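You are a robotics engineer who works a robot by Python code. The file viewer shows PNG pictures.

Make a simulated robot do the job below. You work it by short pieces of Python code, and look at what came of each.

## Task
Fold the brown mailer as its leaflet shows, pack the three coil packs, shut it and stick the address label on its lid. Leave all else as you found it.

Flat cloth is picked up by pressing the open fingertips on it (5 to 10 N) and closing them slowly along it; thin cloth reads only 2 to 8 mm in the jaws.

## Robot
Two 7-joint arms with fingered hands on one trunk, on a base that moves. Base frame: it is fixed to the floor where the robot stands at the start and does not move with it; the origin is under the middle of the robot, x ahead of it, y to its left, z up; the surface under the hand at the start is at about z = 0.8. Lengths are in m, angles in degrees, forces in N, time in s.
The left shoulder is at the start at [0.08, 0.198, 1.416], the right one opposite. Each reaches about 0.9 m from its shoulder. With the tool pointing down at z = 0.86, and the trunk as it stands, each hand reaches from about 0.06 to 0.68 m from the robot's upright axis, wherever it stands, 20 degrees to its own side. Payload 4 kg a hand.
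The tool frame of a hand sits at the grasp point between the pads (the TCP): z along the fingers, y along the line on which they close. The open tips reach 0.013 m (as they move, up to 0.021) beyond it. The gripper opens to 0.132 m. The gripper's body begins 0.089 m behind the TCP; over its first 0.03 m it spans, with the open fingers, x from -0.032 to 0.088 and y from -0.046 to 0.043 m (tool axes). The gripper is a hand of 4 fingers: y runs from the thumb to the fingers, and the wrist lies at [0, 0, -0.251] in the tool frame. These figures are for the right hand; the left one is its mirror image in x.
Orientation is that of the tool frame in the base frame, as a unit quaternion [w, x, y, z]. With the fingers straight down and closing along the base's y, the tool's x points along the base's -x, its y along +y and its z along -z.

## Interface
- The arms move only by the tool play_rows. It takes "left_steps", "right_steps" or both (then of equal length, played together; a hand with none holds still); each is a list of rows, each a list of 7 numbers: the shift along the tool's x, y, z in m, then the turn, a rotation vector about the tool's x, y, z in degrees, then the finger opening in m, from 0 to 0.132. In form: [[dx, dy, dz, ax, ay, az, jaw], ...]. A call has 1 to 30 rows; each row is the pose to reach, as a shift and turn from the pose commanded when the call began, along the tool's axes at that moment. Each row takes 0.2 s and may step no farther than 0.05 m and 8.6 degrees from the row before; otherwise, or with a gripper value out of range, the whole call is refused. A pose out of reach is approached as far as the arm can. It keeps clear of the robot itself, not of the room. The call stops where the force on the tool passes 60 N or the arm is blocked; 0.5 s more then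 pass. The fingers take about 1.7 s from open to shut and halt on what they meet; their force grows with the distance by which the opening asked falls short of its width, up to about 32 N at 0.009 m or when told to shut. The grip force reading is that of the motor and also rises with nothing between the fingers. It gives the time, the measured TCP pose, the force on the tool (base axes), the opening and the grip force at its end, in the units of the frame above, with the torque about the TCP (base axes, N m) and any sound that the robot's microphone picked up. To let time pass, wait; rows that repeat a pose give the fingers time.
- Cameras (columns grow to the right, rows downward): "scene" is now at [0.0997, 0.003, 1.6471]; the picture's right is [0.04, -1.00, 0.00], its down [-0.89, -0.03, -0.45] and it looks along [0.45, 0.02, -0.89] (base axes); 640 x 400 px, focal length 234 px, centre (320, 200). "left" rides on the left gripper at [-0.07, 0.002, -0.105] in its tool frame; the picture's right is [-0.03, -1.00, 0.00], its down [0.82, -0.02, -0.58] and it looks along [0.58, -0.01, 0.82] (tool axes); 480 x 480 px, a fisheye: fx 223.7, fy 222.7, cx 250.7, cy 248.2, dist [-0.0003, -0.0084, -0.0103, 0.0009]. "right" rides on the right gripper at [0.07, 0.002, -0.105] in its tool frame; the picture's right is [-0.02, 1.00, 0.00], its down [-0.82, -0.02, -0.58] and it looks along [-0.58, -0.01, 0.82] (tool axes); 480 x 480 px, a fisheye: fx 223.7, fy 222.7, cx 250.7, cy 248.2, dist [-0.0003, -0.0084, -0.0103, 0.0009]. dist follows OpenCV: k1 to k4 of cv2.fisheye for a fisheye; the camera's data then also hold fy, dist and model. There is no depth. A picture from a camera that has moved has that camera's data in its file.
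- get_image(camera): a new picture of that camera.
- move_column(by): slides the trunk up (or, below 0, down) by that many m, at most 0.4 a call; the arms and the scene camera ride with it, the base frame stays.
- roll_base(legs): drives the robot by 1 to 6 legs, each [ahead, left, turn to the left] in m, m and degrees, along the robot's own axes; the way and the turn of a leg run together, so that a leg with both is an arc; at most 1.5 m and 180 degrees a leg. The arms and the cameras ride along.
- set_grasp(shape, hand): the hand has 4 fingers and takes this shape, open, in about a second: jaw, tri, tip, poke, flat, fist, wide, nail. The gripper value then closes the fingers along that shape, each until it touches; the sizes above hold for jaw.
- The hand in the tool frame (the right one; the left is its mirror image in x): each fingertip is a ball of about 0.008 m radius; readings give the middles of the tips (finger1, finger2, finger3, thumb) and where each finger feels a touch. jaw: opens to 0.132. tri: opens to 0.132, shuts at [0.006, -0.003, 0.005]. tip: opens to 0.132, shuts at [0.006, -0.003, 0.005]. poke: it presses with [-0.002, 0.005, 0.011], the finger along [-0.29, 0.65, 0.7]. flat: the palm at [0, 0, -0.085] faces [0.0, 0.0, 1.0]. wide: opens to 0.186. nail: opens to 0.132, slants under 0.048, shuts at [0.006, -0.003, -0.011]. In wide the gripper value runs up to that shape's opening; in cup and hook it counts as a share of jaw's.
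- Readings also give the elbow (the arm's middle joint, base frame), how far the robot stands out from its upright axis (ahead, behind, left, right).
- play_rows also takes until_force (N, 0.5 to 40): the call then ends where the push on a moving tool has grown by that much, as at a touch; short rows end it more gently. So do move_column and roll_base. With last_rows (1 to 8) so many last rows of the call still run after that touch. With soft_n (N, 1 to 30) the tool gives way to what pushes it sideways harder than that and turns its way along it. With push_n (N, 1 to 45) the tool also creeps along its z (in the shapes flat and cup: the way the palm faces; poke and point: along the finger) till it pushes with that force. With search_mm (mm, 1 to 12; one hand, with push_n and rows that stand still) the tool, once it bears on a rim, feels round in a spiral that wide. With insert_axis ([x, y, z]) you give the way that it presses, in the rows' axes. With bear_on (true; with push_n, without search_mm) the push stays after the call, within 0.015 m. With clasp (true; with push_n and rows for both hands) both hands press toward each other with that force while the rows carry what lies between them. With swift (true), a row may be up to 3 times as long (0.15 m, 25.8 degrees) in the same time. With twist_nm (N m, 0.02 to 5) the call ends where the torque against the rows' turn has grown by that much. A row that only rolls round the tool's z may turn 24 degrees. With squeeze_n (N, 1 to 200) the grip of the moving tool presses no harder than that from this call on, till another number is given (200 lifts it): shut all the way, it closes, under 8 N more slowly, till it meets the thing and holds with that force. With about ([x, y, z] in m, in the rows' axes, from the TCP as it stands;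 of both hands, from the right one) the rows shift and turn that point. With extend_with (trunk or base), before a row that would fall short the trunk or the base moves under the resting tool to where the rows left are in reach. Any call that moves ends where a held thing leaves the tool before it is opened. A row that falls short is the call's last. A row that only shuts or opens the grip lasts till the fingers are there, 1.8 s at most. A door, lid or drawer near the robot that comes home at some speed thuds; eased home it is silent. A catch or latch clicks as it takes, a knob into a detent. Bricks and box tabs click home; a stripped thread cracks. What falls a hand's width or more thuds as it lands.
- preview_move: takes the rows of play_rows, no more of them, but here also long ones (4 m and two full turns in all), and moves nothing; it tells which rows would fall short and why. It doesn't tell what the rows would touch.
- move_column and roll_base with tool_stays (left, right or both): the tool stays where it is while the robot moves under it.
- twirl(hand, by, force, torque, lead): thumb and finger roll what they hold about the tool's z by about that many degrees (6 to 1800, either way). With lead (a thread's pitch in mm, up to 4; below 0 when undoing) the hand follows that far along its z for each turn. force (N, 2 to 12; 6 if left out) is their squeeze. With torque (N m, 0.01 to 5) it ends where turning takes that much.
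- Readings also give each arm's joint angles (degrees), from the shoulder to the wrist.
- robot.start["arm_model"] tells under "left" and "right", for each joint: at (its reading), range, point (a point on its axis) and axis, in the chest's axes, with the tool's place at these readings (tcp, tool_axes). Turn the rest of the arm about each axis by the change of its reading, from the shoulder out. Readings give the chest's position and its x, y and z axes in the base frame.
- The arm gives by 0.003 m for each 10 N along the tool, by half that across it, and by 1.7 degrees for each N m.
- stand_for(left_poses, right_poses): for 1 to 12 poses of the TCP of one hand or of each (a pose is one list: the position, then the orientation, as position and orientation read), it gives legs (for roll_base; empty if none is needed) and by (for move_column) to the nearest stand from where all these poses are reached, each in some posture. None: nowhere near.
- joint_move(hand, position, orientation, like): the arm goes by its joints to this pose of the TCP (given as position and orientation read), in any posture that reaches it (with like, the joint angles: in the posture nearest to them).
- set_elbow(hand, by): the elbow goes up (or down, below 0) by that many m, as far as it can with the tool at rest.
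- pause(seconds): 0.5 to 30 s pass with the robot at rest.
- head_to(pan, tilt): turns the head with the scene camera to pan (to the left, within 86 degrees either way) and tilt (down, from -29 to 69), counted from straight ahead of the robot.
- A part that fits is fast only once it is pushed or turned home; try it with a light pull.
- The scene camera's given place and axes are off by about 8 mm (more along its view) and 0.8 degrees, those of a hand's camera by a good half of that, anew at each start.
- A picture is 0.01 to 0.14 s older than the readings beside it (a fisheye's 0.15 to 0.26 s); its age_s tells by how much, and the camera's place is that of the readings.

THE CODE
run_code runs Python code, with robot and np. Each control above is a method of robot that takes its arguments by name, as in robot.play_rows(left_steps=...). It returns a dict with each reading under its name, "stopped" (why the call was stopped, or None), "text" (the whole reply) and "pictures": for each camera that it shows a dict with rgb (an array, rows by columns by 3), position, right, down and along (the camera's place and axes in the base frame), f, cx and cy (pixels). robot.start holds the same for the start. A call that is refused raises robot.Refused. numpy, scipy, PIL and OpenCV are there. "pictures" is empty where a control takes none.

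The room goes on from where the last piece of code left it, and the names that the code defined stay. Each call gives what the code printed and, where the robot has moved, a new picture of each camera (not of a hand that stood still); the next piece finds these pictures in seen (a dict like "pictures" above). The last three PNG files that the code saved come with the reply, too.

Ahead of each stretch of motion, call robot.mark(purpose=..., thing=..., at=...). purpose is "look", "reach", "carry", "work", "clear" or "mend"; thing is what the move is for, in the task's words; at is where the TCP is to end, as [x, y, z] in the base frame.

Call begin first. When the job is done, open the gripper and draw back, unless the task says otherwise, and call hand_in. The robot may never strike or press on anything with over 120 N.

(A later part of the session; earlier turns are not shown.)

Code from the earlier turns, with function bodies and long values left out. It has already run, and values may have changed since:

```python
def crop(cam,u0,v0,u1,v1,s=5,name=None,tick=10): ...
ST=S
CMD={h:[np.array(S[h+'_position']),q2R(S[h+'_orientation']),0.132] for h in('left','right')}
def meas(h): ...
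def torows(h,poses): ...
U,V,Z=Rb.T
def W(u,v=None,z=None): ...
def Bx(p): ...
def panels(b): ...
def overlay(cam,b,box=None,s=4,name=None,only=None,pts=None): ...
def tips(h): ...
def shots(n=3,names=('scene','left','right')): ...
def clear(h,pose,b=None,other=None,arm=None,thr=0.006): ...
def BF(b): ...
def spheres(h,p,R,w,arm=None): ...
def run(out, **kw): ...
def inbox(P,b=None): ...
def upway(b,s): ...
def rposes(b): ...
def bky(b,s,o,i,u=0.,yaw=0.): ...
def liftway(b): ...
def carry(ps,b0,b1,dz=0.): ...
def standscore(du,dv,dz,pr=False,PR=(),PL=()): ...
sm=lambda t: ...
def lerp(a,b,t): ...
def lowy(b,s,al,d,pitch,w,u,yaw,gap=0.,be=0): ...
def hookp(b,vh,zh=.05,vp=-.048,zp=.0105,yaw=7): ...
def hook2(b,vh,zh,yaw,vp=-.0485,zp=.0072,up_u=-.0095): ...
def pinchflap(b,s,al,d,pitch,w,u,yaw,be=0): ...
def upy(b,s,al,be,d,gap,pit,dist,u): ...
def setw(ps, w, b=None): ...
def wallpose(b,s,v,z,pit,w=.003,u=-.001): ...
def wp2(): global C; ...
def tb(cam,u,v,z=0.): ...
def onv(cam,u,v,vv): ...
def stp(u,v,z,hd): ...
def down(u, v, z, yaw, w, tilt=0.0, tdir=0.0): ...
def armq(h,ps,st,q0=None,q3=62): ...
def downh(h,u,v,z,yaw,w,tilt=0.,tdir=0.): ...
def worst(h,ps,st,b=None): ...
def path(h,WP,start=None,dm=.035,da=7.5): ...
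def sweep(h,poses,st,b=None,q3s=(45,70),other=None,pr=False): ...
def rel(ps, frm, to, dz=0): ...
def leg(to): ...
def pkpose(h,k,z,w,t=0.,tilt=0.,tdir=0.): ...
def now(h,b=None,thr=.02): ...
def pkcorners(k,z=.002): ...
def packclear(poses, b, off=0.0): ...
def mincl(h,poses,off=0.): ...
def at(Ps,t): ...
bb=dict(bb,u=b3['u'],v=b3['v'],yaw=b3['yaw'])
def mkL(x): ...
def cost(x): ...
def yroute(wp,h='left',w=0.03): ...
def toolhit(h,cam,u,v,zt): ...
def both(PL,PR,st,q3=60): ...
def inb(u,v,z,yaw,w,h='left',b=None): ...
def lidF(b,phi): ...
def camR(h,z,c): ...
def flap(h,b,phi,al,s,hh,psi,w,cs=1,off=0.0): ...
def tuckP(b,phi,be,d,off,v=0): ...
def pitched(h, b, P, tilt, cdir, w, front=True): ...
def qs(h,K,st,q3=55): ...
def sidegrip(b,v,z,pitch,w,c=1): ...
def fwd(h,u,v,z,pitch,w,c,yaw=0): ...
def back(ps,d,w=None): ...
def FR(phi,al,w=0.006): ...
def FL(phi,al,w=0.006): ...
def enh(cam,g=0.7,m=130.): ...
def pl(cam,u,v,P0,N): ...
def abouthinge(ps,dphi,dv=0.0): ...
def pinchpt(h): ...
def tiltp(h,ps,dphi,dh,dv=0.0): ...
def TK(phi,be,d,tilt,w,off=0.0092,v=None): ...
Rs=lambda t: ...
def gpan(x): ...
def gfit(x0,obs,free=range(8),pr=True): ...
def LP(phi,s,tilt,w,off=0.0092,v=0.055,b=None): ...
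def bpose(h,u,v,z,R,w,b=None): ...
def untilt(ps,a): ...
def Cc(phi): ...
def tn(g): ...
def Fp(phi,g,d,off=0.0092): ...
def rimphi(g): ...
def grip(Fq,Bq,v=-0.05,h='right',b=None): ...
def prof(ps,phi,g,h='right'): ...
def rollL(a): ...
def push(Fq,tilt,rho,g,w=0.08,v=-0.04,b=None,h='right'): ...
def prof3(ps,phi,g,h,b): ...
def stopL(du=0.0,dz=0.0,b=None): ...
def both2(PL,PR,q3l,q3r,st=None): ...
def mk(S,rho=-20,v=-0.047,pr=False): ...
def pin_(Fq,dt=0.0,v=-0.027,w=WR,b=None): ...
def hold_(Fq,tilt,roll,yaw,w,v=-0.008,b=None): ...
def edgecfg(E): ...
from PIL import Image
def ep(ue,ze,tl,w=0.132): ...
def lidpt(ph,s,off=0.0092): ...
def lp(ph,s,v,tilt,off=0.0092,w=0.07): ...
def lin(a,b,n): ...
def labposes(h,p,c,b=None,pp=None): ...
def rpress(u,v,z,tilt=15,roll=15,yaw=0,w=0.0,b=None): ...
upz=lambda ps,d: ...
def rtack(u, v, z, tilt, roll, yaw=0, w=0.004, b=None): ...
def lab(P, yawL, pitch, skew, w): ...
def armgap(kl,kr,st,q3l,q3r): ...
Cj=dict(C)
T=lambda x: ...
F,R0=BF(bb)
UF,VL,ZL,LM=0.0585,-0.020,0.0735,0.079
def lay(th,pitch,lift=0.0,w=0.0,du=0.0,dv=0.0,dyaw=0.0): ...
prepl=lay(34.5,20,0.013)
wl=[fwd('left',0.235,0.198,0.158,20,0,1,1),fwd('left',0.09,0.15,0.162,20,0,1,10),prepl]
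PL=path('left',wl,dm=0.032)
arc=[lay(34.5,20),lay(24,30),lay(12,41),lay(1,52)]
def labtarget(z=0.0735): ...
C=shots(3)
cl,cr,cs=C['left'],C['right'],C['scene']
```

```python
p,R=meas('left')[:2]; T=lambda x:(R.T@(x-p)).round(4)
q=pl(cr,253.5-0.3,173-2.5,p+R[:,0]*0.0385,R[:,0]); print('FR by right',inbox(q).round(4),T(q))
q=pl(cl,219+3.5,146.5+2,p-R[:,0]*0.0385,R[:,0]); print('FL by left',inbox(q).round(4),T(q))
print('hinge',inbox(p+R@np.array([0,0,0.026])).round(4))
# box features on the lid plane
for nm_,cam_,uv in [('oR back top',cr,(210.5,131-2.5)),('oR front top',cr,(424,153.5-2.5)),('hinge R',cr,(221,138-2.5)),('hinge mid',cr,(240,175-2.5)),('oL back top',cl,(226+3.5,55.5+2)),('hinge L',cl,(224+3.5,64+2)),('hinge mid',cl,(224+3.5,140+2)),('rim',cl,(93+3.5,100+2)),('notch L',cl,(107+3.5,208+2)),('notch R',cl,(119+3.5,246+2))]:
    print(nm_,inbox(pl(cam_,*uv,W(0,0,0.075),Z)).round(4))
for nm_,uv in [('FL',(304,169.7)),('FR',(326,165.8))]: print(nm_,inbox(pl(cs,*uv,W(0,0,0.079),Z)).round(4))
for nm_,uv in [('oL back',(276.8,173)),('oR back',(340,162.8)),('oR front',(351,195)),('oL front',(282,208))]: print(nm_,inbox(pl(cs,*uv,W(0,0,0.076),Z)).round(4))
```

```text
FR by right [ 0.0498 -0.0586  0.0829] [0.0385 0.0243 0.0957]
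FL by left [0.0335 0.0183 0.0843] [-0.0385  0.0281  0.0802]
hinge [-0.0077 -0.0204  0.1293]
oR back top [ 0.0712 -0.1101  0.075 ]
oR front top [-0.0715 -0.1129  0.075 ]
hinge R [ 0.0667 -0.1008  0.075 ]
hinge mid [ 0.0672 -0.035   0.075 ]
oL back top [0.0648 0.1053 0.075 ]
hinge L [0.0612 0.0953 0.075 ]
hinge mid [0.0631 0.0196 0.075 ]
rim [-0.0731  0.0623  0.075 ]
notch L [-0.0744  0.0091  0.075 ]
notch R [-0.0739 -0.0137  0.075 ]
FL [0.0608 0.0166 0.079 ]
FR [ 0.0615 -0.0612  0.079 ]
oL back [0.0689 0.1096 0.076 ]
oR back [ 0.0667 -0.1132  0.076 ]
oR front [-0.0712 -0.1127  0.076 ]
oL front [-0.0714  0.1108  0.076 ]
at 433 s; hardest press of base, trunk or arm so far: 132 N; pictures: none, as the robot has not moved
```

```python
arc=[lay(42,20,0.003,dv=0.0005),lay(39,22,0,dv=0.0005),lay(28,30,dv=0.0005),lay(14,41,dv=0.0005),lay(1,52,dv=0.0005)]
PL=path('left',arc,dm=0.009,da=4.5)
print(len(PL),both2(PL,[tuple(CMD['right'])],24,43)); sweep('left',PL,ST,bb,(24,40))
robot.mark(purpose='carry',thing="lay the address label on the lid",at=[float(x) for x in PL[-1][0]])
r=run({'left':PL+[PL[-1]]*2})
C=shots(3); cl,cr,cs=C['left'],C['right'],C['scene']
p,R=meas('left')[:2]; print('hinge',inbox(p+R@np.array([0,0,0.026])).round(4))
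overlay(C['scene'],bb,box=(270,140,365,225),s=10,name='c1.png',only=['lid'],pts=labtarget())
overlay(C['right'],bb,box=(200,100,440,300),s=4,name='c2.png',only=['lid'],pts=labtarget())
overlay(C['left'],bb,box=(120,40,380,340),s=3,name='c3.png',only=['lid'],pts=labtarget())
```

```text
9 ('52dd 54dd 56wf 56wf 57wf 59md 59md 57md 54md', 25)
q3 24: q1 -45..-36 q2>=-11 q6>=-117 q7 -99..-96 e0.0 leaf 246@8 {'lid/tip': (5, 8), 'tuck/dist': (7, 8)}
q3 40: q1 -45..-36 q2>=-19 q6>=-113 q7 -99..-93 e0.0 leaf 246@8 {'lid/tip': (5, 8), 'tuck/dist': (7, 8)}
t 434.8 stopped: None
  left p [0.3627 0.0684 0.8964] err [0.9 0.6 1.3] 0.5 F [0.2, 0.5, -0.6] T [0.03, -0.03, 0.02] w 0.0029 g 11.5 q [ -37.   -6.   33.   94.    9. -116.  -99.]
  * left_mean force [-0.08, -0.13, -0.49]
  * left_touch [[-0.0181, -0.001, 0.0048], [0.0177, -0.0014, 0.0016], [0.0181, -0.0012, 0.0018], [-0.0173, -0.0016, 0.004]]
  * right_mean force [0.02, 0.24, -0.07]
  * left joints allow a turn about the tool's z of [70.0, -270.0]
  * hardest press of base, trunk or arm so far 132 N
  * stops so far 4
hinge [-0.0196 -0.019   0.076 ]
at 435 s; hardest press of base, trunk or arm so far: 132 N; pictures: scene, left, c1.png, c2.png, c3.png
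```

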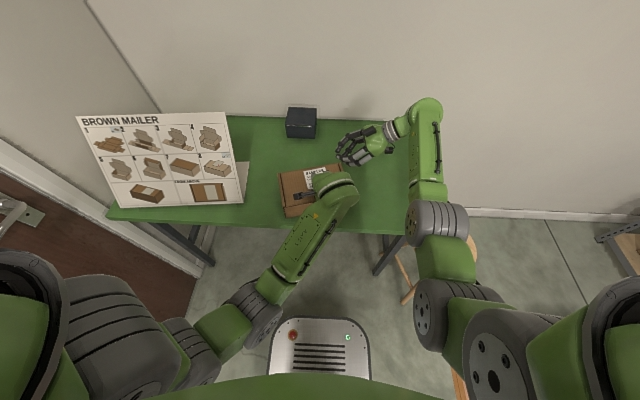

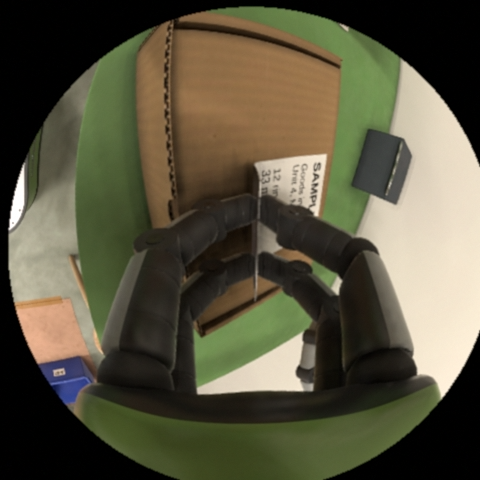

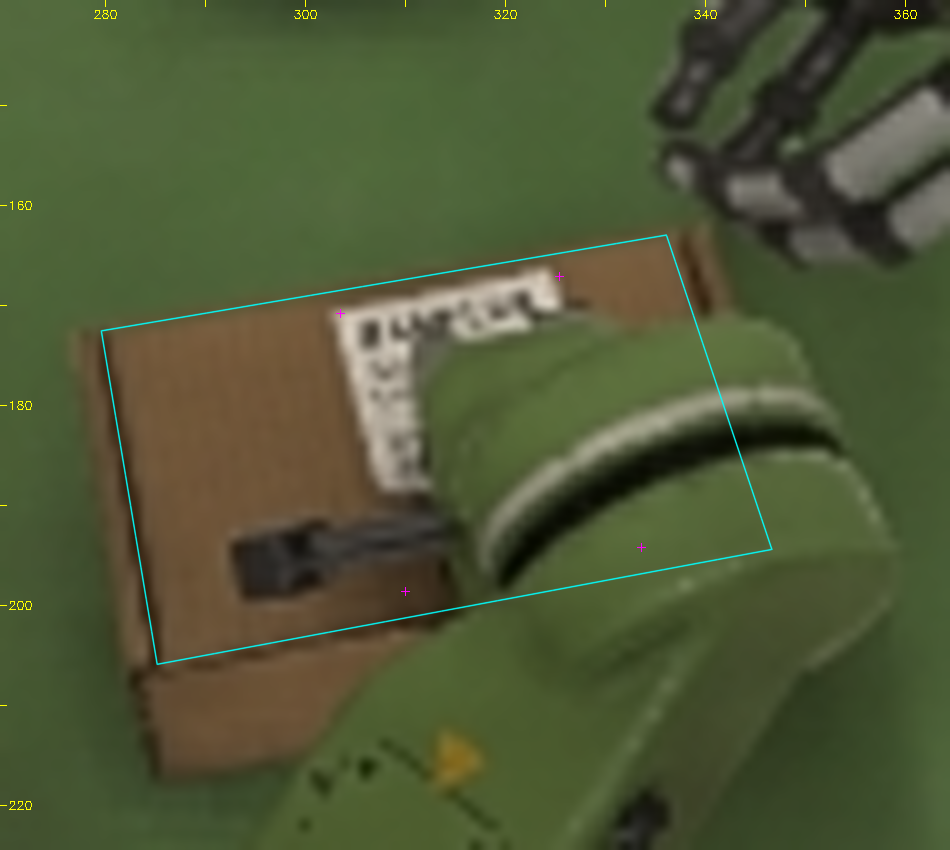

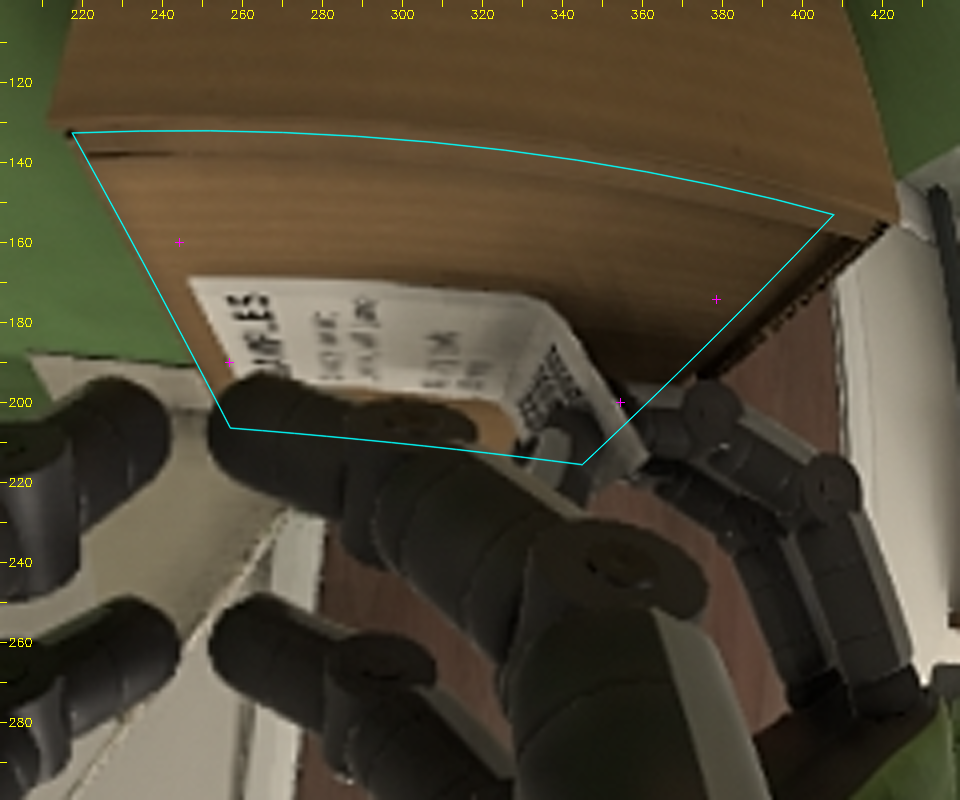

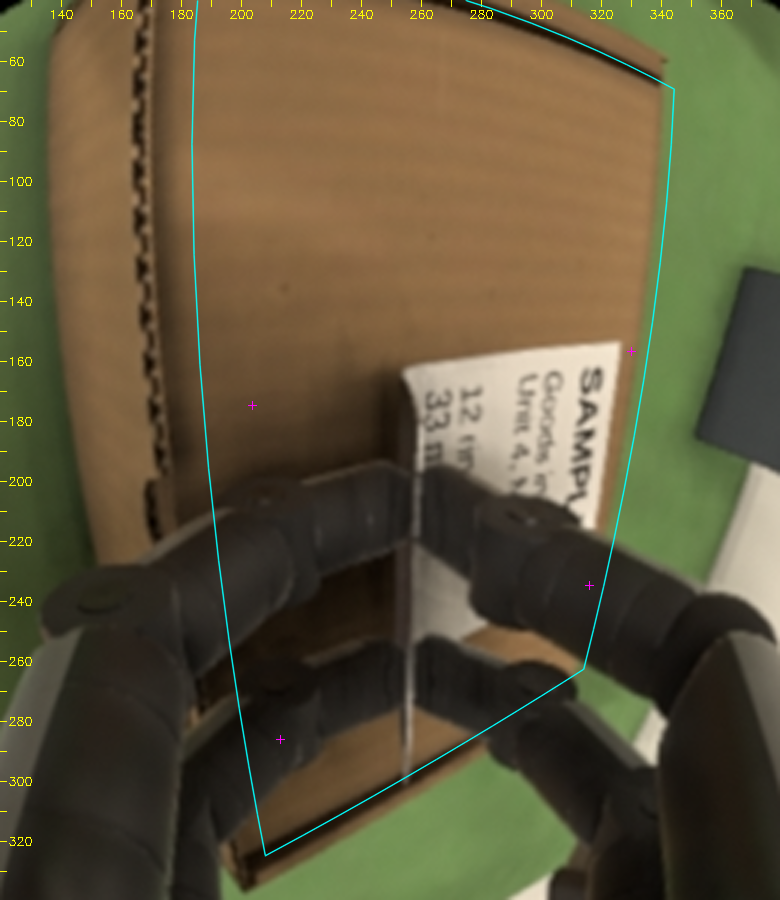

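```python
def gap(kl,kr):
    A,ra,na=spheres('left',*kl); B,rb_,nb=spheres('right',*kr)
    D=np.linalg.norm(A[:,None]-B[None],axis=2)-ra[:,None]-rb_[None]; j=np.unravel_index(D.argmin(),D.shape)
    return int(D.min()*1000),na[j[0]],nb[j[1]],inbox(A[j[0]]).round(3).tolist(),inbox(B[j[1]]).round(3).tolist()
KLc=tuple(CMD['left'])
for tilt,roll,yaw,u_,v_ in [(8,50,0,0.045,-0.045),(5,52,0,0.046,-0.045),(5,55,0,0.046,-0.044),(8,55,0,0.046,-0.044),(5,55,8,0.046,-0.044),(5,55,-8,0.046,-0.044),(5,60,0,0.046,-0.044)]:
    k=rtack(u_,v_,0.083,tilt,roll,yaw); print((tilt,roll,yaw,u_,v_),gap(KLc,k),armgap(KLc,k,ST,33,43)[0],qs('right',[k],ST,35),clear('right',k,bb,thr=0.012))
```

```text
(8, 50, 0, 0.045, -0.045) (7, 'mid', 'mid', [-0.029, -0.037, 0.139], [-0.002, -0.052, 0.136]) 47 -2 27 34 33 89 -116 -145 ['back/dist 9', 'lid/tip 1']
(5, 52, 0, 0.046, -0.045) (12, 'mid', 'mid', [-0.029, -0.037, 0.139], [0.001, -0.055, 0.137]) 43 -1 32 34 21 90 -116 -149 ['back/dist 8', 'lid/tip 1']
(5, 55, 0, 0.046, -0.044) (13, 'mid', 'mid', [-0.029, -0.037, 0.139], [0.001, -0.057, 0.136]) 47 -1 34 34 17 92 -115 -152 ['back/dist 7', 'lid/tip 1']
(8, 55, 0, 0.046, -0.044) (10, 'mid', 'mid', [-0.028, -0.037, 0.128], [-0.001, -0.055, 0.135]) 50 0 28 34 26 93 -114 -149 ['back/dist 8', 'lid/tip 1']
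(5, 55, 8, 0.046, -0.044) (18, 'mid', 'mid', [-0.028, -0.037, 0.128], [0.009, -0.055, 0.131]) 47 -1 53 20 2 90 -115 -165 ['back/dist 7', 'lid/tip 1']
(5, 55, -8, 0.046, -0.044) (8, 'mid', 'mid', [-0.029, -0.037, 0.139], [-0.001, -0.051, 0.136]) 58 0 24 34 35 92 -112 -142 ['back/dist 8', 'lid/tip 1']
(5, 60, 0, 0.046, -0.044) (15, 'mid', 'mid', [-0.028, -0.037, 0.128], [0.001, -0.062, 0.135]) 51 0 39 34 2 95 -111 -161 ['back/dist 7', 'lid/tip 1']
at 435 s; hardest press of base, trunk or arm so far: 132 N; pictures: none, as the robot has not moved
```

```python
k0=rtack(0.047,-0.047,0.094,7,54); k1=rtack(0.047,-0.044,0.079,7,54)
PR=path('right',[rtack(0.046,-0.07,0.11,8,53),k0],dm=0.02)
print([gap(KLc,k)[0] for k in PR+[k1]]); print(robot.preview_move(right_steps=torows('right',PR+[k1]))['text'][:60])
robot.mark(purpose='work',thing="press the address label onto the lid",at=[float(x) for x in k1[0]])
r=run({'right':PR})
if not r['stopped']: r=run({'right':lin(k0,k1,4)+[k1]*2},until_force=5)
print([inbox(t).round(4).tolist() for t in tips('right')])
C=shots(2)
crop(C['left'],200,100,400,340,s=4,name='c1.png',tick=20)
```

```text
[43, 33, 23, 13, 11]
every row is in reach
right fingertips at the last pose, as 
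t 436.1 stopped: None
  right p [0.443  0.0901 0.9114] err [-2.   1.  -0.1] 0.3 F [0.5, 0.2, 0.8] T [0.03, 0.0, 0.02] w 0.003 g 0.1 q [  -1.   28.   35.   30.   94. -119. -145.]
  * left_touch [[-0.0179, -0.0008, 0.0037], [0.0182, -0.0014, 0.0011], [0.0181, -0.002, 0.0025], [-0.0184, -0.0012, 0.0044]]
  * right joints allow a turn about the tool's z of [330.0, -30.0]
  * hardest press of base, trunk or arm so far 132 N
  * stops so far 4
!! stopped in row 5 (right hand): the force on the tool changed by as much as was asked; the commanded pose now lies on the row's line, as far along as the tool got
t 437.6 stopped: stopped in row 5 (right hand): the force on the tool changed by as much as was asked; the commanded pose now lies on the row's line, as far along as the tool got
  right p [0.4435 0.0907 0.902 ] err [0.3 0.  0.3] 0.0 F [-0.6, -0.3, 0.7] T [-0.03, 0.01, -0.01] w 0.003 g 0.1 q [  -1.   30.   33.   30.   94. -117. -147.]
  * left_touch [[-0.0182, -0.0008, 0.0038], [0.0186, 0.0, 0.0021], [0.0182, -0.002, 0.0015], [-0.0177, -0.0017, 0.0041]]
  * right_touch [[0.0228, 0.0082, 0.0152], None, None, None]
  * right joints allow a turn about the tool's z of [330.0, -30.0]
  * hardest press of base, trunk or arm so far 132 N
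  * stops so far 4
  * stopped in row 5 (right hand) the force on the tool changed by as much as was asked; the commanded pose now lies on the row's line, as far along as the tool got
[[0.0362, -0.044, 0.084], [0.037, -0.0224, 0.1131], [0.0567, -0.0245, 0.1142], [0.0561, -0.0454, 0.0858]]
at 438 s; hardest press of base, trunk or arm so far: 132 N; pictures: scene, right, c1.png
```

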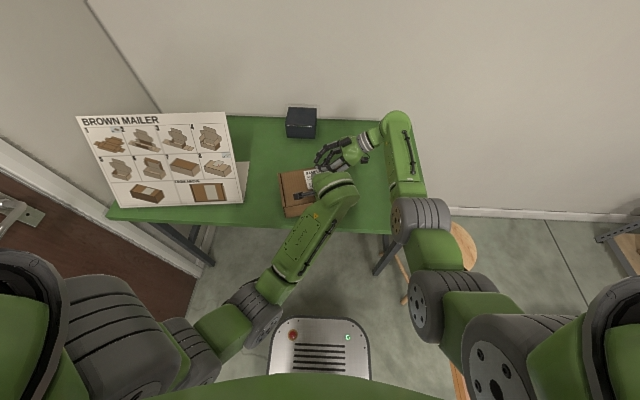

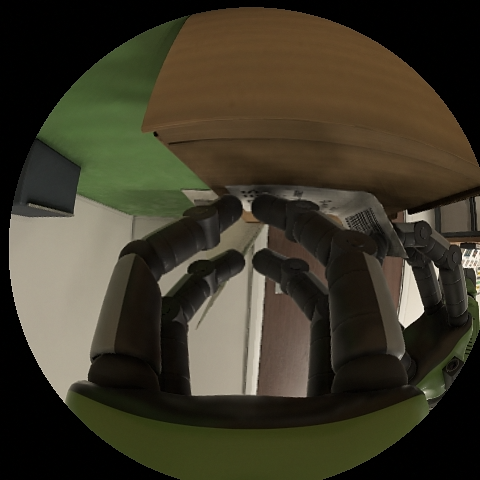

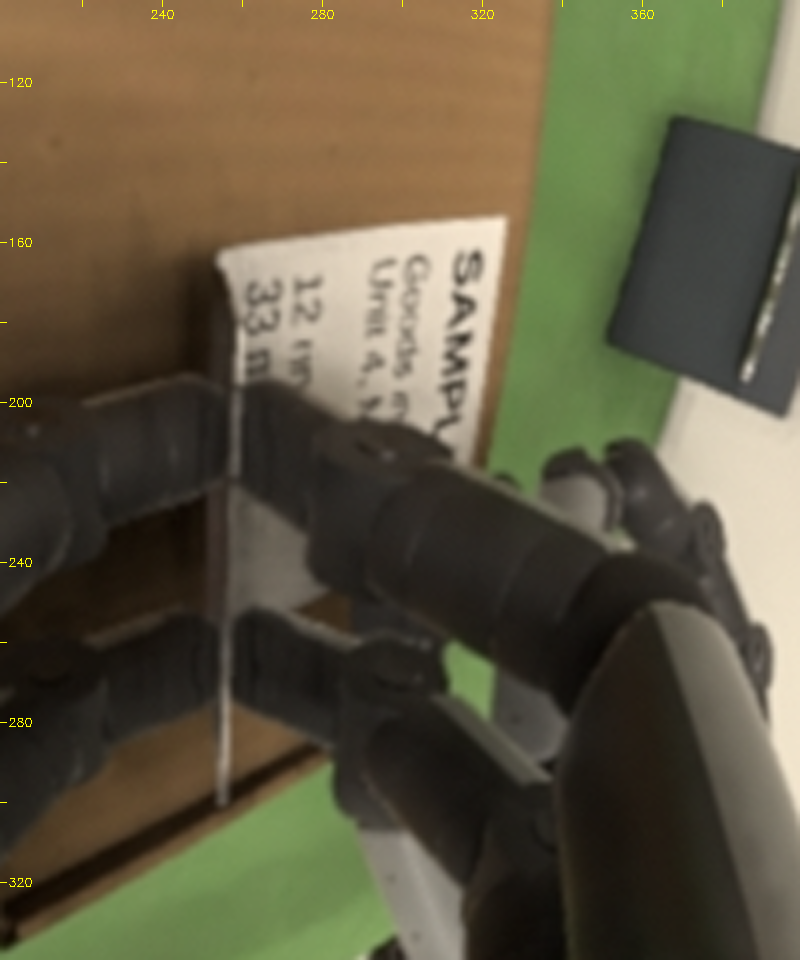

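```python
Rc=tuple(CMD['right']); Rp_=(Rc[0]-0.0022*Z,Rc[1],Rc[2])
PL=[KLc,KLc,back(KLc,0.001,0.012),back(KLc,0.002,0.012),back(KLc,0.010,0.015),back(KLc,0.022,0.018),back(KLc,0.04,0.022),back(KLc,0.04,0.022)]
PR=[Rp_]*len(PL)
print([gap(k,Rp_)[0] for k in PL],armgap(PL[-1],Rp_,ST,33,33))
robot.mark(purpose='clear',thing="let go of the address label",at=[float(x) for x in PL[-1][0]])
r=run({'left':PL,'right':PR})
C=shots(2)
crop(C['left'],160,80,400,340,s=4,name='c1.png',tick=20)
crop(C['right'],200,120,470,300,s=4,name='c2.png',tick=20)
```

```text
[10, 10, 7, 7, 10, 15, 25, 25] (48, 25)
t 439.7 stopped: None
  left p [0.3391 0.0537 0.9269] err [-1.2 -2.1  0.3] 0.6 F [-0.1, -0.3, -1.0] T [-0.03, -0.04, 0.03] w 0.0241 g 0.0 q [ -40.   -8.   38.   96.   12. -125.  -94.]
  right p [0.4433 0.0899 0.8998] err [ 0.1 -0.8  0.3] 0.1 F [0.3, -0.9, 4.3] T [-0.04, 0.04, 0.0] w 0.003 g 0.0 q [  -1.   30.   32.   30.   93. -117. -148.]
  * left_touch [[-0.0188, 0.0151, 0.0046], None, None, None]
  * right_touch [[0.0228, 0.0151, 0.0116], None, None, None]
  * left joints allow a turn about the tool's z of [80.0, -260.0]
  * right joints allow a turn about the tool's z of [330.0, -30.0]
  * hardest press of base, trunk or arm so far 132 N
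  * stops so far 4
at 440 s; hardest press of base, trunk or arm so far: 132 N; pictures: scene, left, c1.png, c2.png
```

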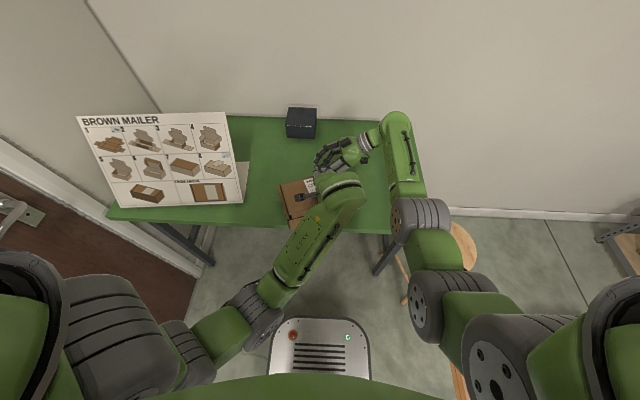

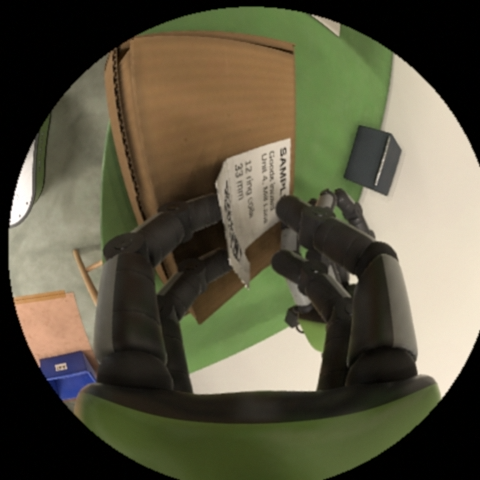

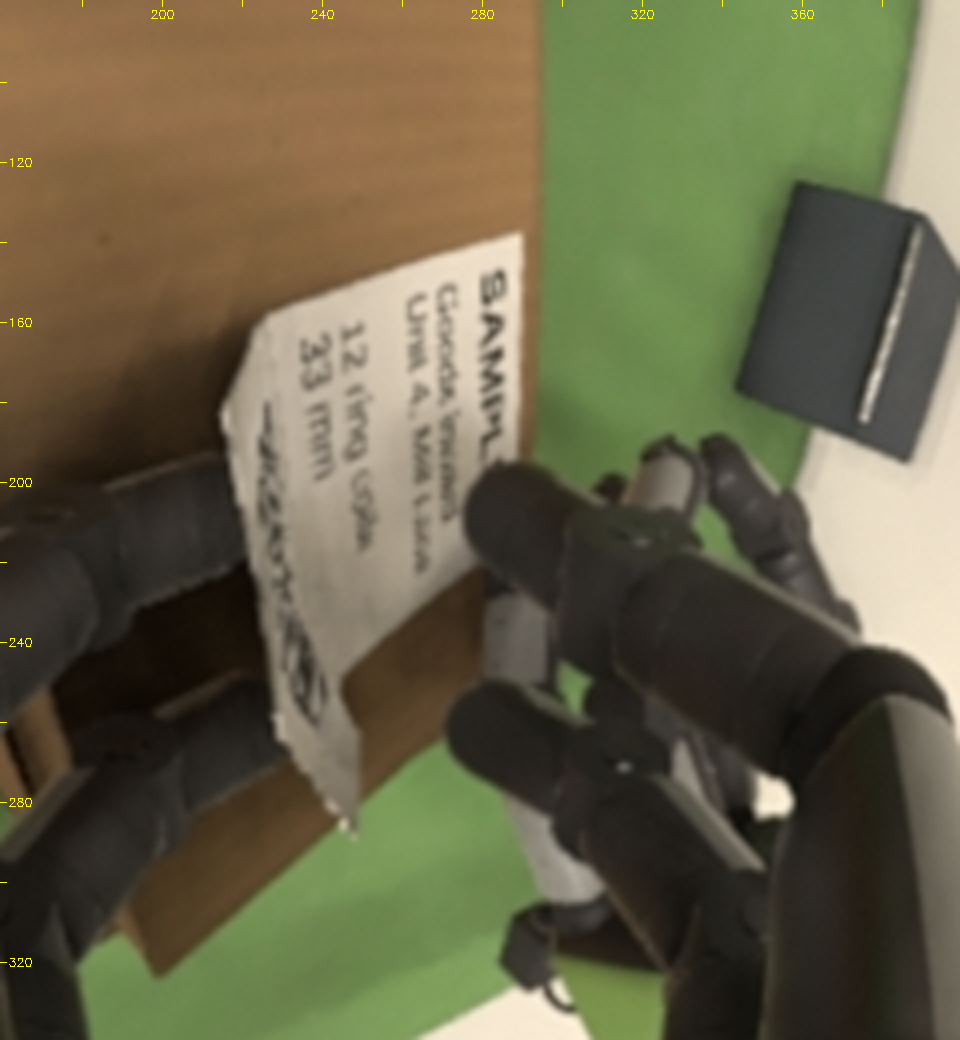

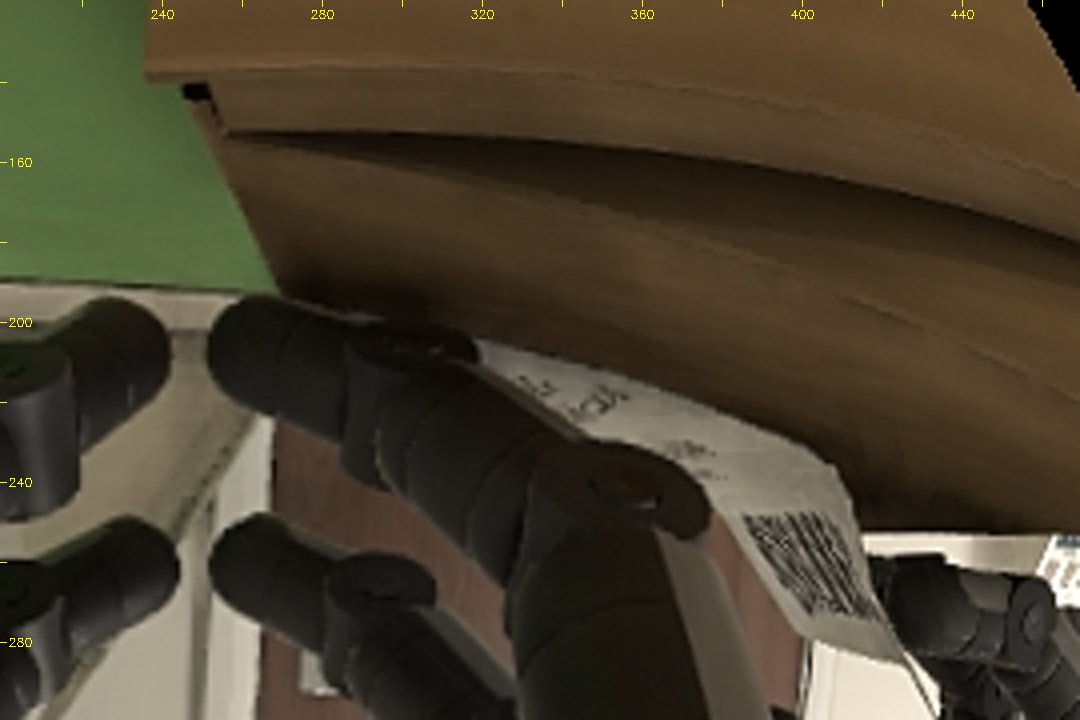

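```python
C=shots(3); Cm=dict(C); cl,cr,cs=C['left'],C['right'],C['scene']
crop(cs,265,140,365,240,s=10,name='c1.png',tick=10)
crop(cl,80,10,330,340,s=3,name='c2.png',tick=20)
Image.fromarray(np.asarray(cr['rgb']).astype(np.uint8)).resize((960,960),Image.LANCZOS).save('c3.png')
print([inbox(t).round(4).tolist() for t in tips('left')]); print([inbox(t).round(4).tolist() for t in tips('right')])
print(r['text'])
```

```text
[[-0.078, -0.0024, 0.1092], [-0.0758, -0.0393, 0.112], [-0.0453, -0.0378, 0.1351], [-0.0455, -0.0025, 0.1346]]
[[0.0363, -0.0436, 0.0812], [0.0364, -0.023, 0.1109], [0.0561, -0.0251, 0.112], [0.0556, -0.046, 0.0836]]
t: 439.7
left_position: [0.3391, 0.0537, 0.9269]
left_orientation: [-0.284, 0.814, -0.477, 0.168]
left_wrist_force: [-0.1, -0.3, -1.0]
left_ft_torque: [-0.03, -0.04, 0.03]
left_gripper_width: 0.0241
left_grip_force: 0.0
left_shape: jaw
left_fingertips: [[-0.0184, 0.0221, 0.0049], [0.0185, 0.019, 0.004], [0.0173, -0.0192, 0.0049], [-0.018, -0.0191, 0.0053]]
left_touch: [[-0.0188, 0.0151, 0.0046], -, -, -]
left_joint angles: [-40.3, -8.1, 38.2, 96.4, 12.4, -124.9, -93.6]
left_elbow: [-0.0394, 0.0982, 0.9727]
right_position: [0.4433, 0.0899, 0.8998]
right_orientation: [-0.28, 0.752, -0.477, -0.36]
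right_wrist_force: [0.3, -0.9, 4.3]
right_ft_torque: [-0.04, 0.04, 0.0]
right_gripper_width: 0.003
right_grip_force: 0.0
right_shape: wide
right_fingertips: [[0.0177, 0.0098, 0.006], [-0.0184, 0.0095, 0.0052], [-0.018, -0.0104, 0.0053], [0.0173, -0.0097, 0.0051]]
right_touch: [[0.0228, 0.0151, 0.0116], -, -, -]
right_joint angles: [-1.1, 29.8, 32.4, 29.9, 93.3, -116.7, -147.6]
right_elbow: [0.2131, -0.1799, 1.0737]
left joints allow a turn about the tool's z of: [80.0, -260.0]
right joints allow a turn about the tool's z of: [330.0, -30.0]
trunk travel left (down, up): [-0.675, 0.165]
robot x, y, heading: [-0.151, -0.0707, 13.7]
stands out: [0.699, 0.275, 0.295, 0.275]
chest position: [-0.1487, -0.0722, 1.2661]
chest axes: [[0.9708, 0.2398, -0.002], [-0.2398, 0.9708, 0.0005], [0.0021, 0.0, 1.0]]
head pan, tilt: [2.1, 58.1]
hardest press of base, trunk or arm so far: 132 N
stops so far: 4
at 440 s; hardest press of base, trunk or arm so far: 132 N; pictures: c1.png, c2.png, c3.png
```

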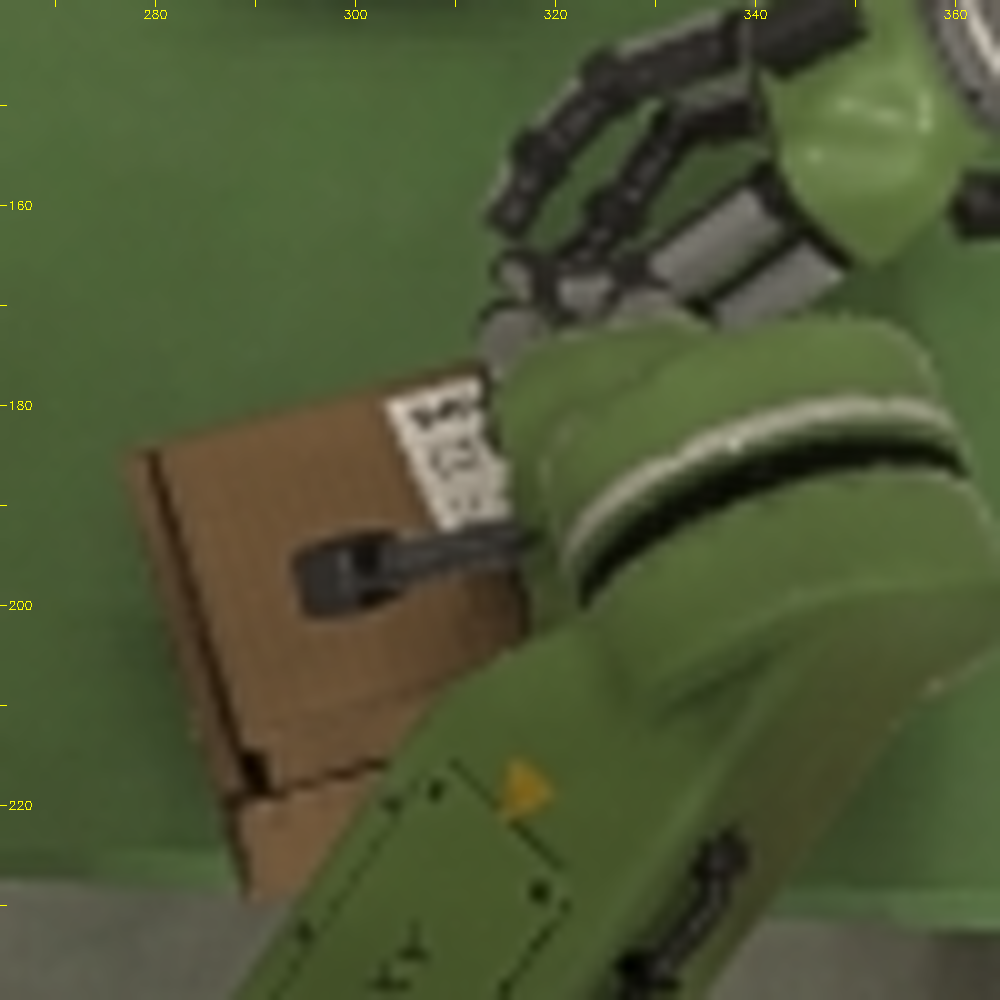

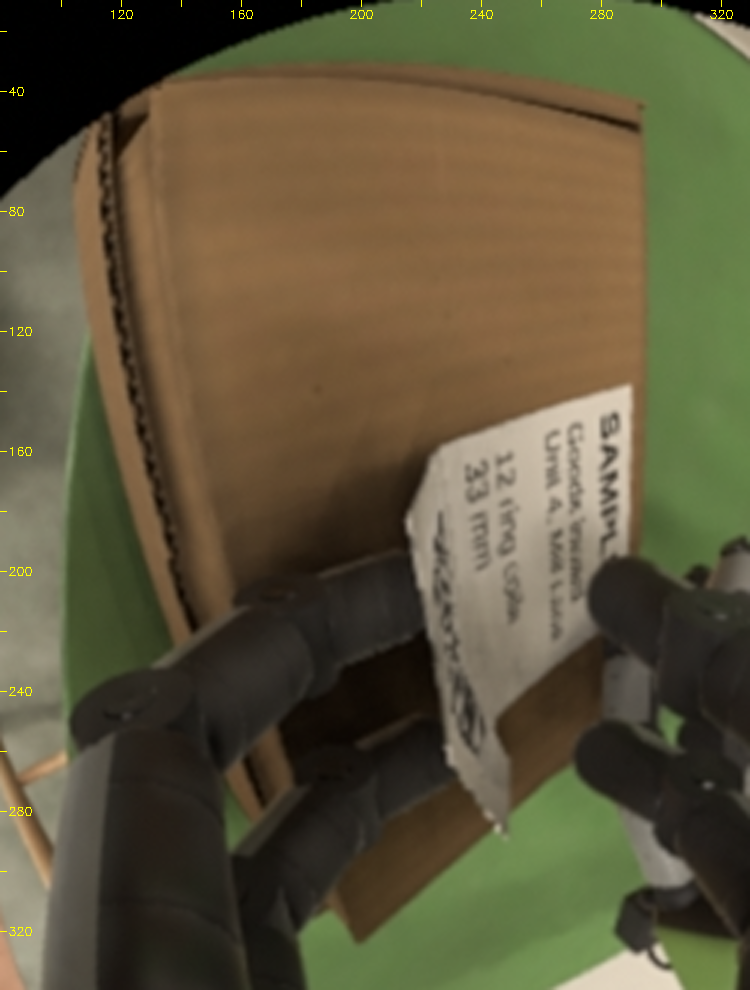

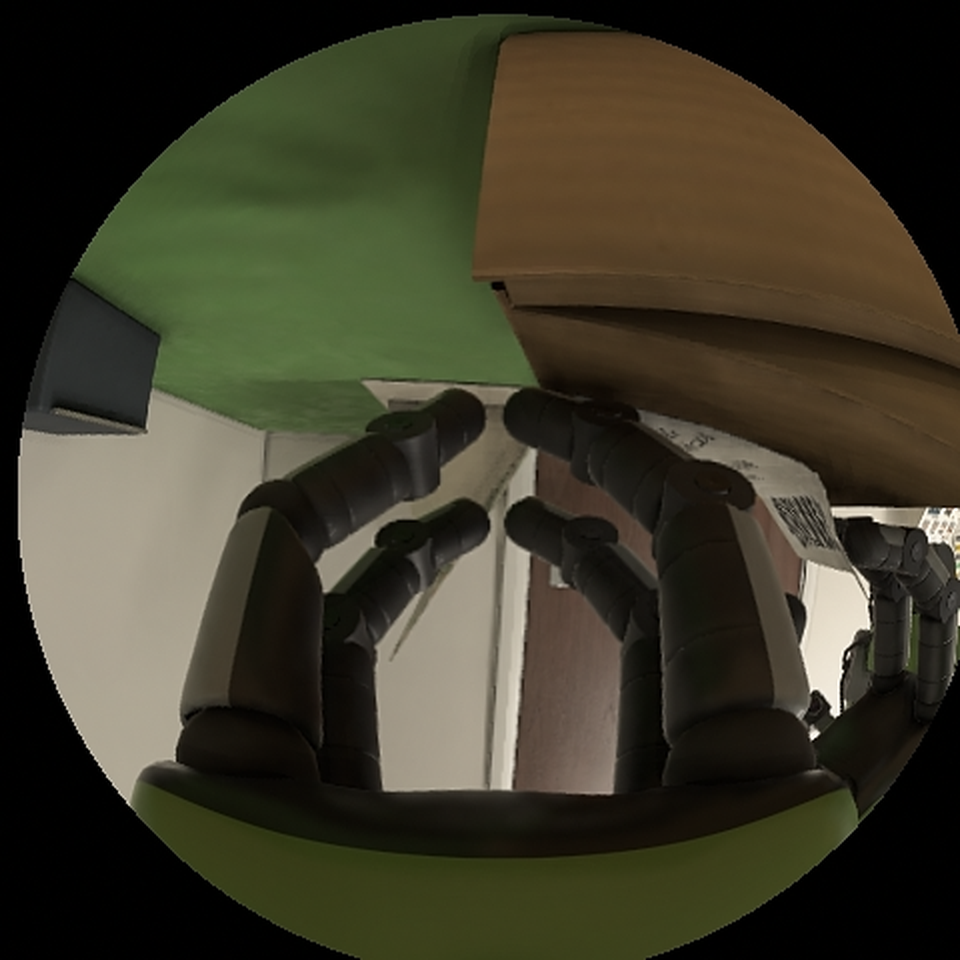

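```python
obs=[('right','oR',3,251,19),('right','oR',2,236,139-2),('right','lid',0,256,153-2),
('left','oL',2,295+3,44+2),('left','lid',3,293+3,54+2),('left','lid',2,131+3,38+2),('left','lid',1,199+3,323+2),('left','front',2,114+3,47+2),
('scene','oL',2,276.8,185),('scene','oL',1,287,219.5),('scene','oL',0,289.5,229.5),('scene','lid',2,290.5,214.5)]
x=gfit([-0.02,0.133,0.002,22,0,0,80,97],obs,free=[0,1,2,3,6])
x2=gfit([-0.02,0.133,0.002,22,0,0,80,97],obs,free=[0,1,2,3,4,5,6])
b2=dict(bb,u=x[0],v=x[1],yaw=x[3],lid=x[6],tuck=180-x[6]-3)
print('base corners',Bx(np.array(panels(b2)['base'])).round(3).tolist())
print([inbox(t,b2).round(4).tolist() for t in tips('left')]); print([inbox(t,b2).round(4).tolist() for t in tips('right')])
overlay(cs,b2,box=(265,140,365,240),s=10,name='c1.png',only=['lid','front','oL','oR'])
overlay(cl,b2,box=(80,10,330,340),s=3,name='c2.png',only=['lid','front','oL','oR'])
overlay(cr,b2,box=(200,0,480,300),s=3,name='c3.png',only=['lid','front','oL','oR'])
```

```text
[ 2. -3.  1.  1. -8. -3.  3. -2.  3. -1.  0.  1.  2. -0. -3. -5. -0. -1.  1.  2.  1.  2. -1.  0.]
{'u': -0.0266, 'v': 0.1208, 'z': 0.0036, 'yaw': 21.3841, 'pitch': 0.0, 'roll': 0.0, 'lid': 80.727, 'tuck': 97.0}
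[-0. -4.  3.  2. -7. -2.  1. -1.  1.  0.  1.  1.  1. -0. -3. -3. -0. -1.  0.  3.  1.  2. -2.  1.]
{'u': -0.0249, 'v': 0.1205, 'z': 0.0014, 'yaw': 20.9734, 'pitch': 1.0245, 'roll': -0.8056, 'lid': 79.7769, 'tuck': 97.0}
base corners [[-0.051, -0.009, 0.002], [0.079, 0.043, 0.002], [-0.002, 0.25, 0.002], [-0.132, 0.199, 0.002]]
[[-0.0383, 0.0042, 0.1092], [-0.0401, -0.0327, 0.112], [-0.0097, -0.0345, 0.1351], [-0.0061, 0.0006, 0.1346]]
[[0.0708, -0.0491, 0.0812], [0.0731, -0.0286, 0.1109], [0.0925, -0.0328, 0.112], [0.0897, -0.0536, 0.0836]]
at 440 s; hardest press of base, trunk or arm so far: 132 N; pictures: c1.png, c2.png, c3.png
```

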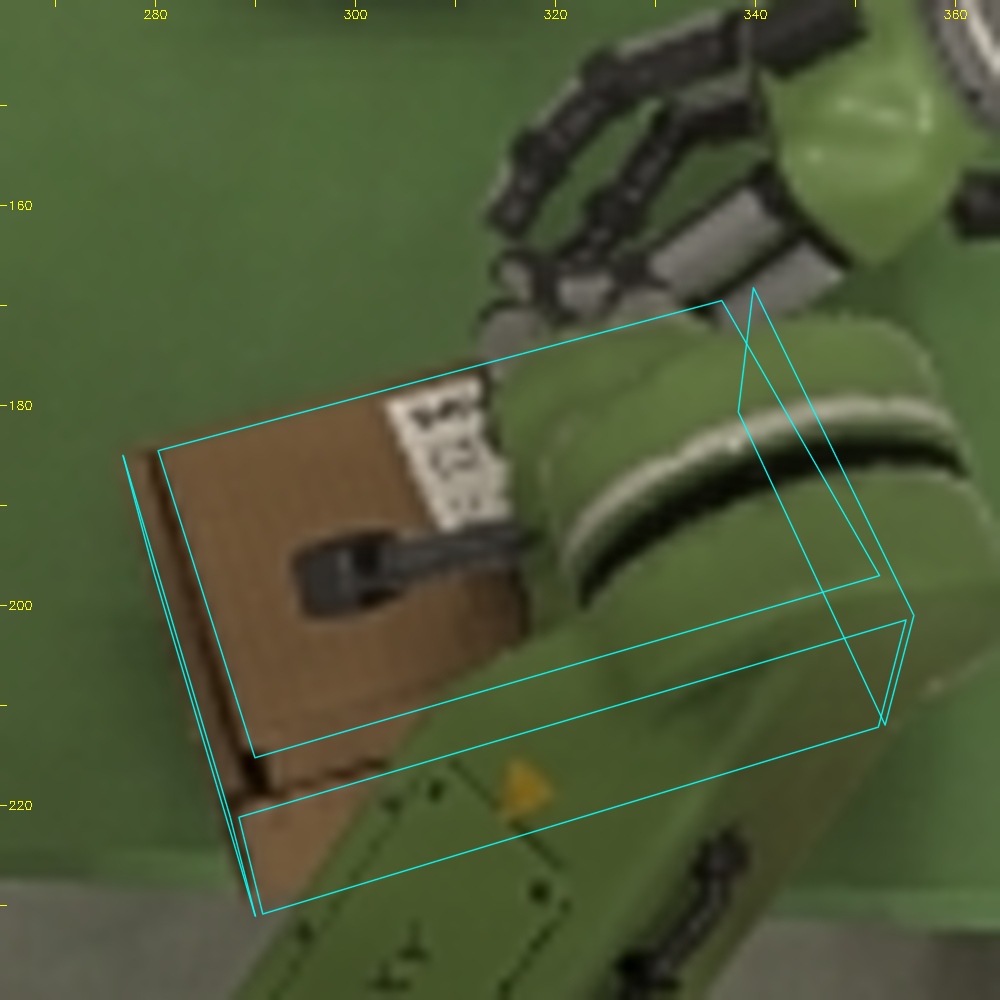

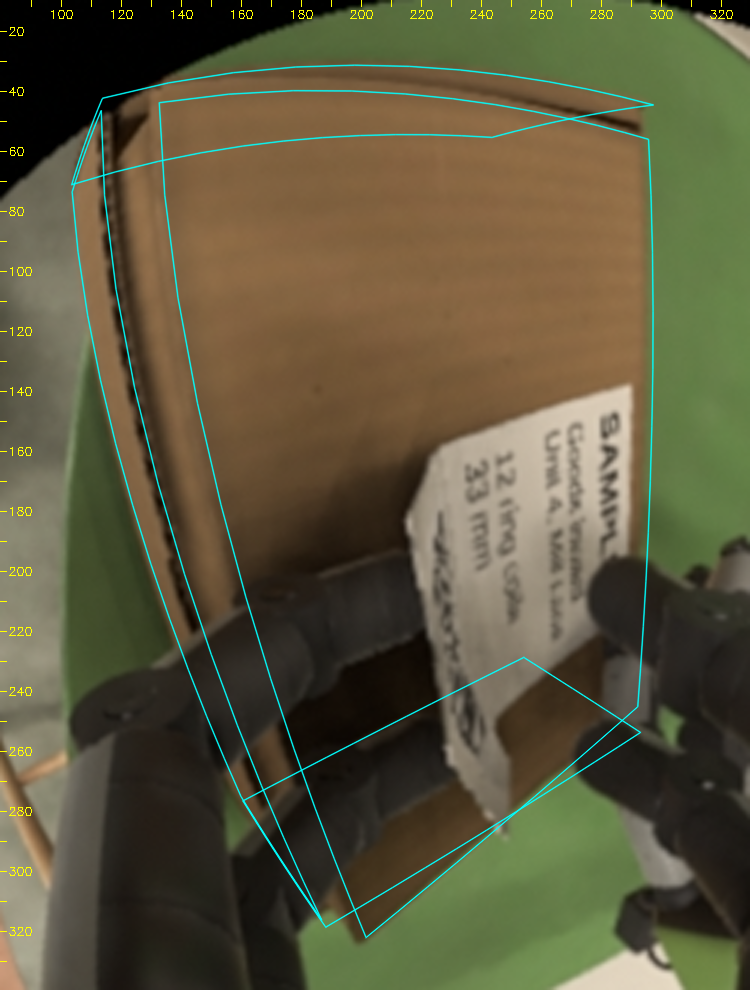

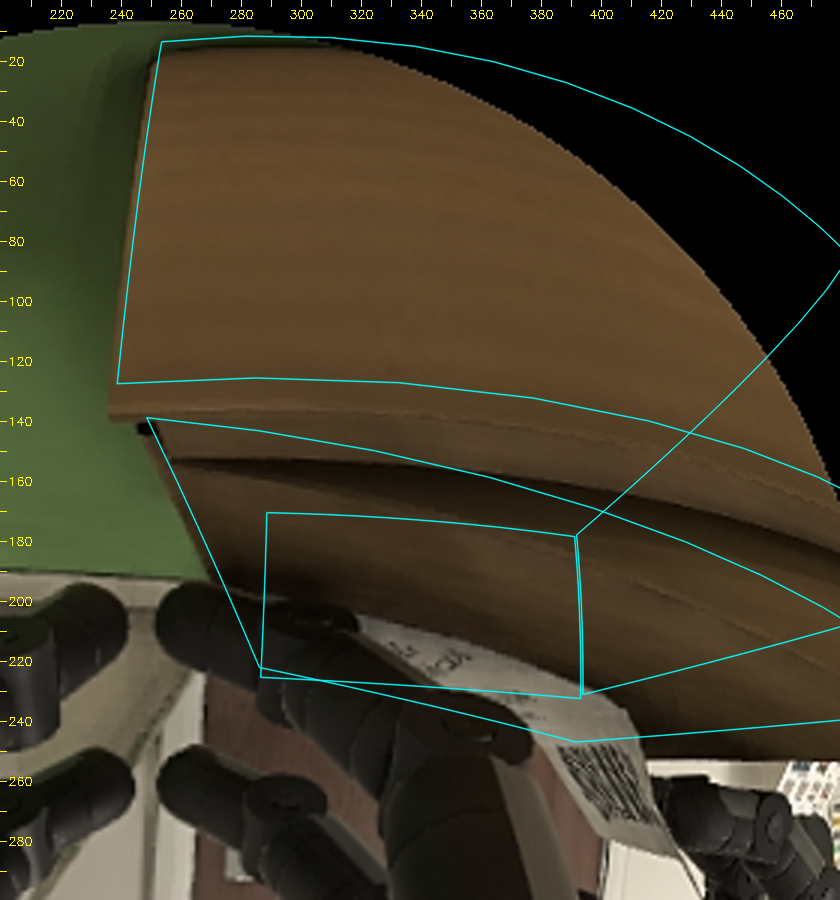

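```python
bb.update(u=-0.0258,v=0.1207,yaw=21.2,lid=80.5,tuck=97); eub,evb=BF(bb)[1][:,0],BF(bb)[1][:,1]; F,R0=BF(bb)
def lowb(u,v,z,pitch,w,yaw=19):
    _,R,_=fwd('left',0,0,0,pitch,w,1,yaw); return (F(u,v,z)-R@np.array([-0.018,w/2+0.008,0.005]),R,w)
Lc=tuple(CMD['left']); print(inbox(Lc[0]+Lc[1]@np.array([-0.018,0.019,0.005])))
lA=lowb(-0.041,0.004,0.086,46,0.009); lC=lowb(-0.078,0.004,0.087,46,0.009)
print(clear('left',lA,dict(bb,lid=90,tuck=90),thr=0.008)); sweep('left',[lA,lC],ST,None,(38,50))
for tilt,roll,yaw,u_,v_ in [(5,52,0,0.04,-0.03),(0,52,0,0.04,-0.025),(0,55,0,0.036,-0.025),(-3,55,0,0.036,-0.022),(0,55,-6,0.04,-0.025),(0,45,0,0.04,-0.022)]:
    k=rtack(u_,v_,0.082,tilt,roll,yaw); print((tilt,roll,yaw,u_,v_),gap(lA,k)[:3],gap(Lc,k)[0],armgap(lA,k,ST,38,33)[0],armgap(lC,k,ST,38,33)[0],qs('right',[k],ST,33),clear('right',k,dict(bb,lid=90,tuck=90),thr=0.012))
```

```text
[-0.0346  0.0049  0.1109]
['front/dist 5', 'lid/dist 4', 'tuck/dist 5']
q3 38: q1 -50..-44 q2>=-14 q6>=-120 q7 -89..-83 e0.0 leaf 261@0 {}
q3 50: q1 -50..-44 q2>=-21 q6>=-117 q7 -89..-83 e0.0 leaf 261@0 {}
(5, 52, 0, 0.04, -0.03) (2, 'mid', 'mid') -12 14 3 -2 25 32 38 99 -129 -139 ['back/dist 10', 'lid/tip -0']
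(0, 52, 0, 0.04, -0.025) (5, 'mid', 'mid') -11 4 0 -4 31 32 27 98 -131 -141 ['back/dist 9', 'lid/tip 1']
(0, 55, 0, 0.036, -0.025) (2, 'mid', 'mid') -11 9 4 -3 31 32 25 101 -131 -142 ['back/dist 10', 'lid/tip 1']
(-3, 55, 0, 0.036, -0.022) (4, 'mid', 'mid') -11 8 8 -3 36 32 15 99 -130 -146 ['back/dist 9', 'lid/tip 0']
(0, 55, -6, 0.04, -0.025) (3, 'mid', 'mid') -13 14 4 -2 25 32 34 100 -128 -138 ['back/dist 9', 'lid/tip 1']
(0, 45, 0, 0.04, -0.022) (5, 'mid', 'mid') -13 -4 -12 -6 28 32 35 94 -133 -135 ['back/dist 10', 'lid/tip 1']
at 440 s; hardest press of base, trunk or arm so far: 132 N; pictures: none, as the robot has not moved
```

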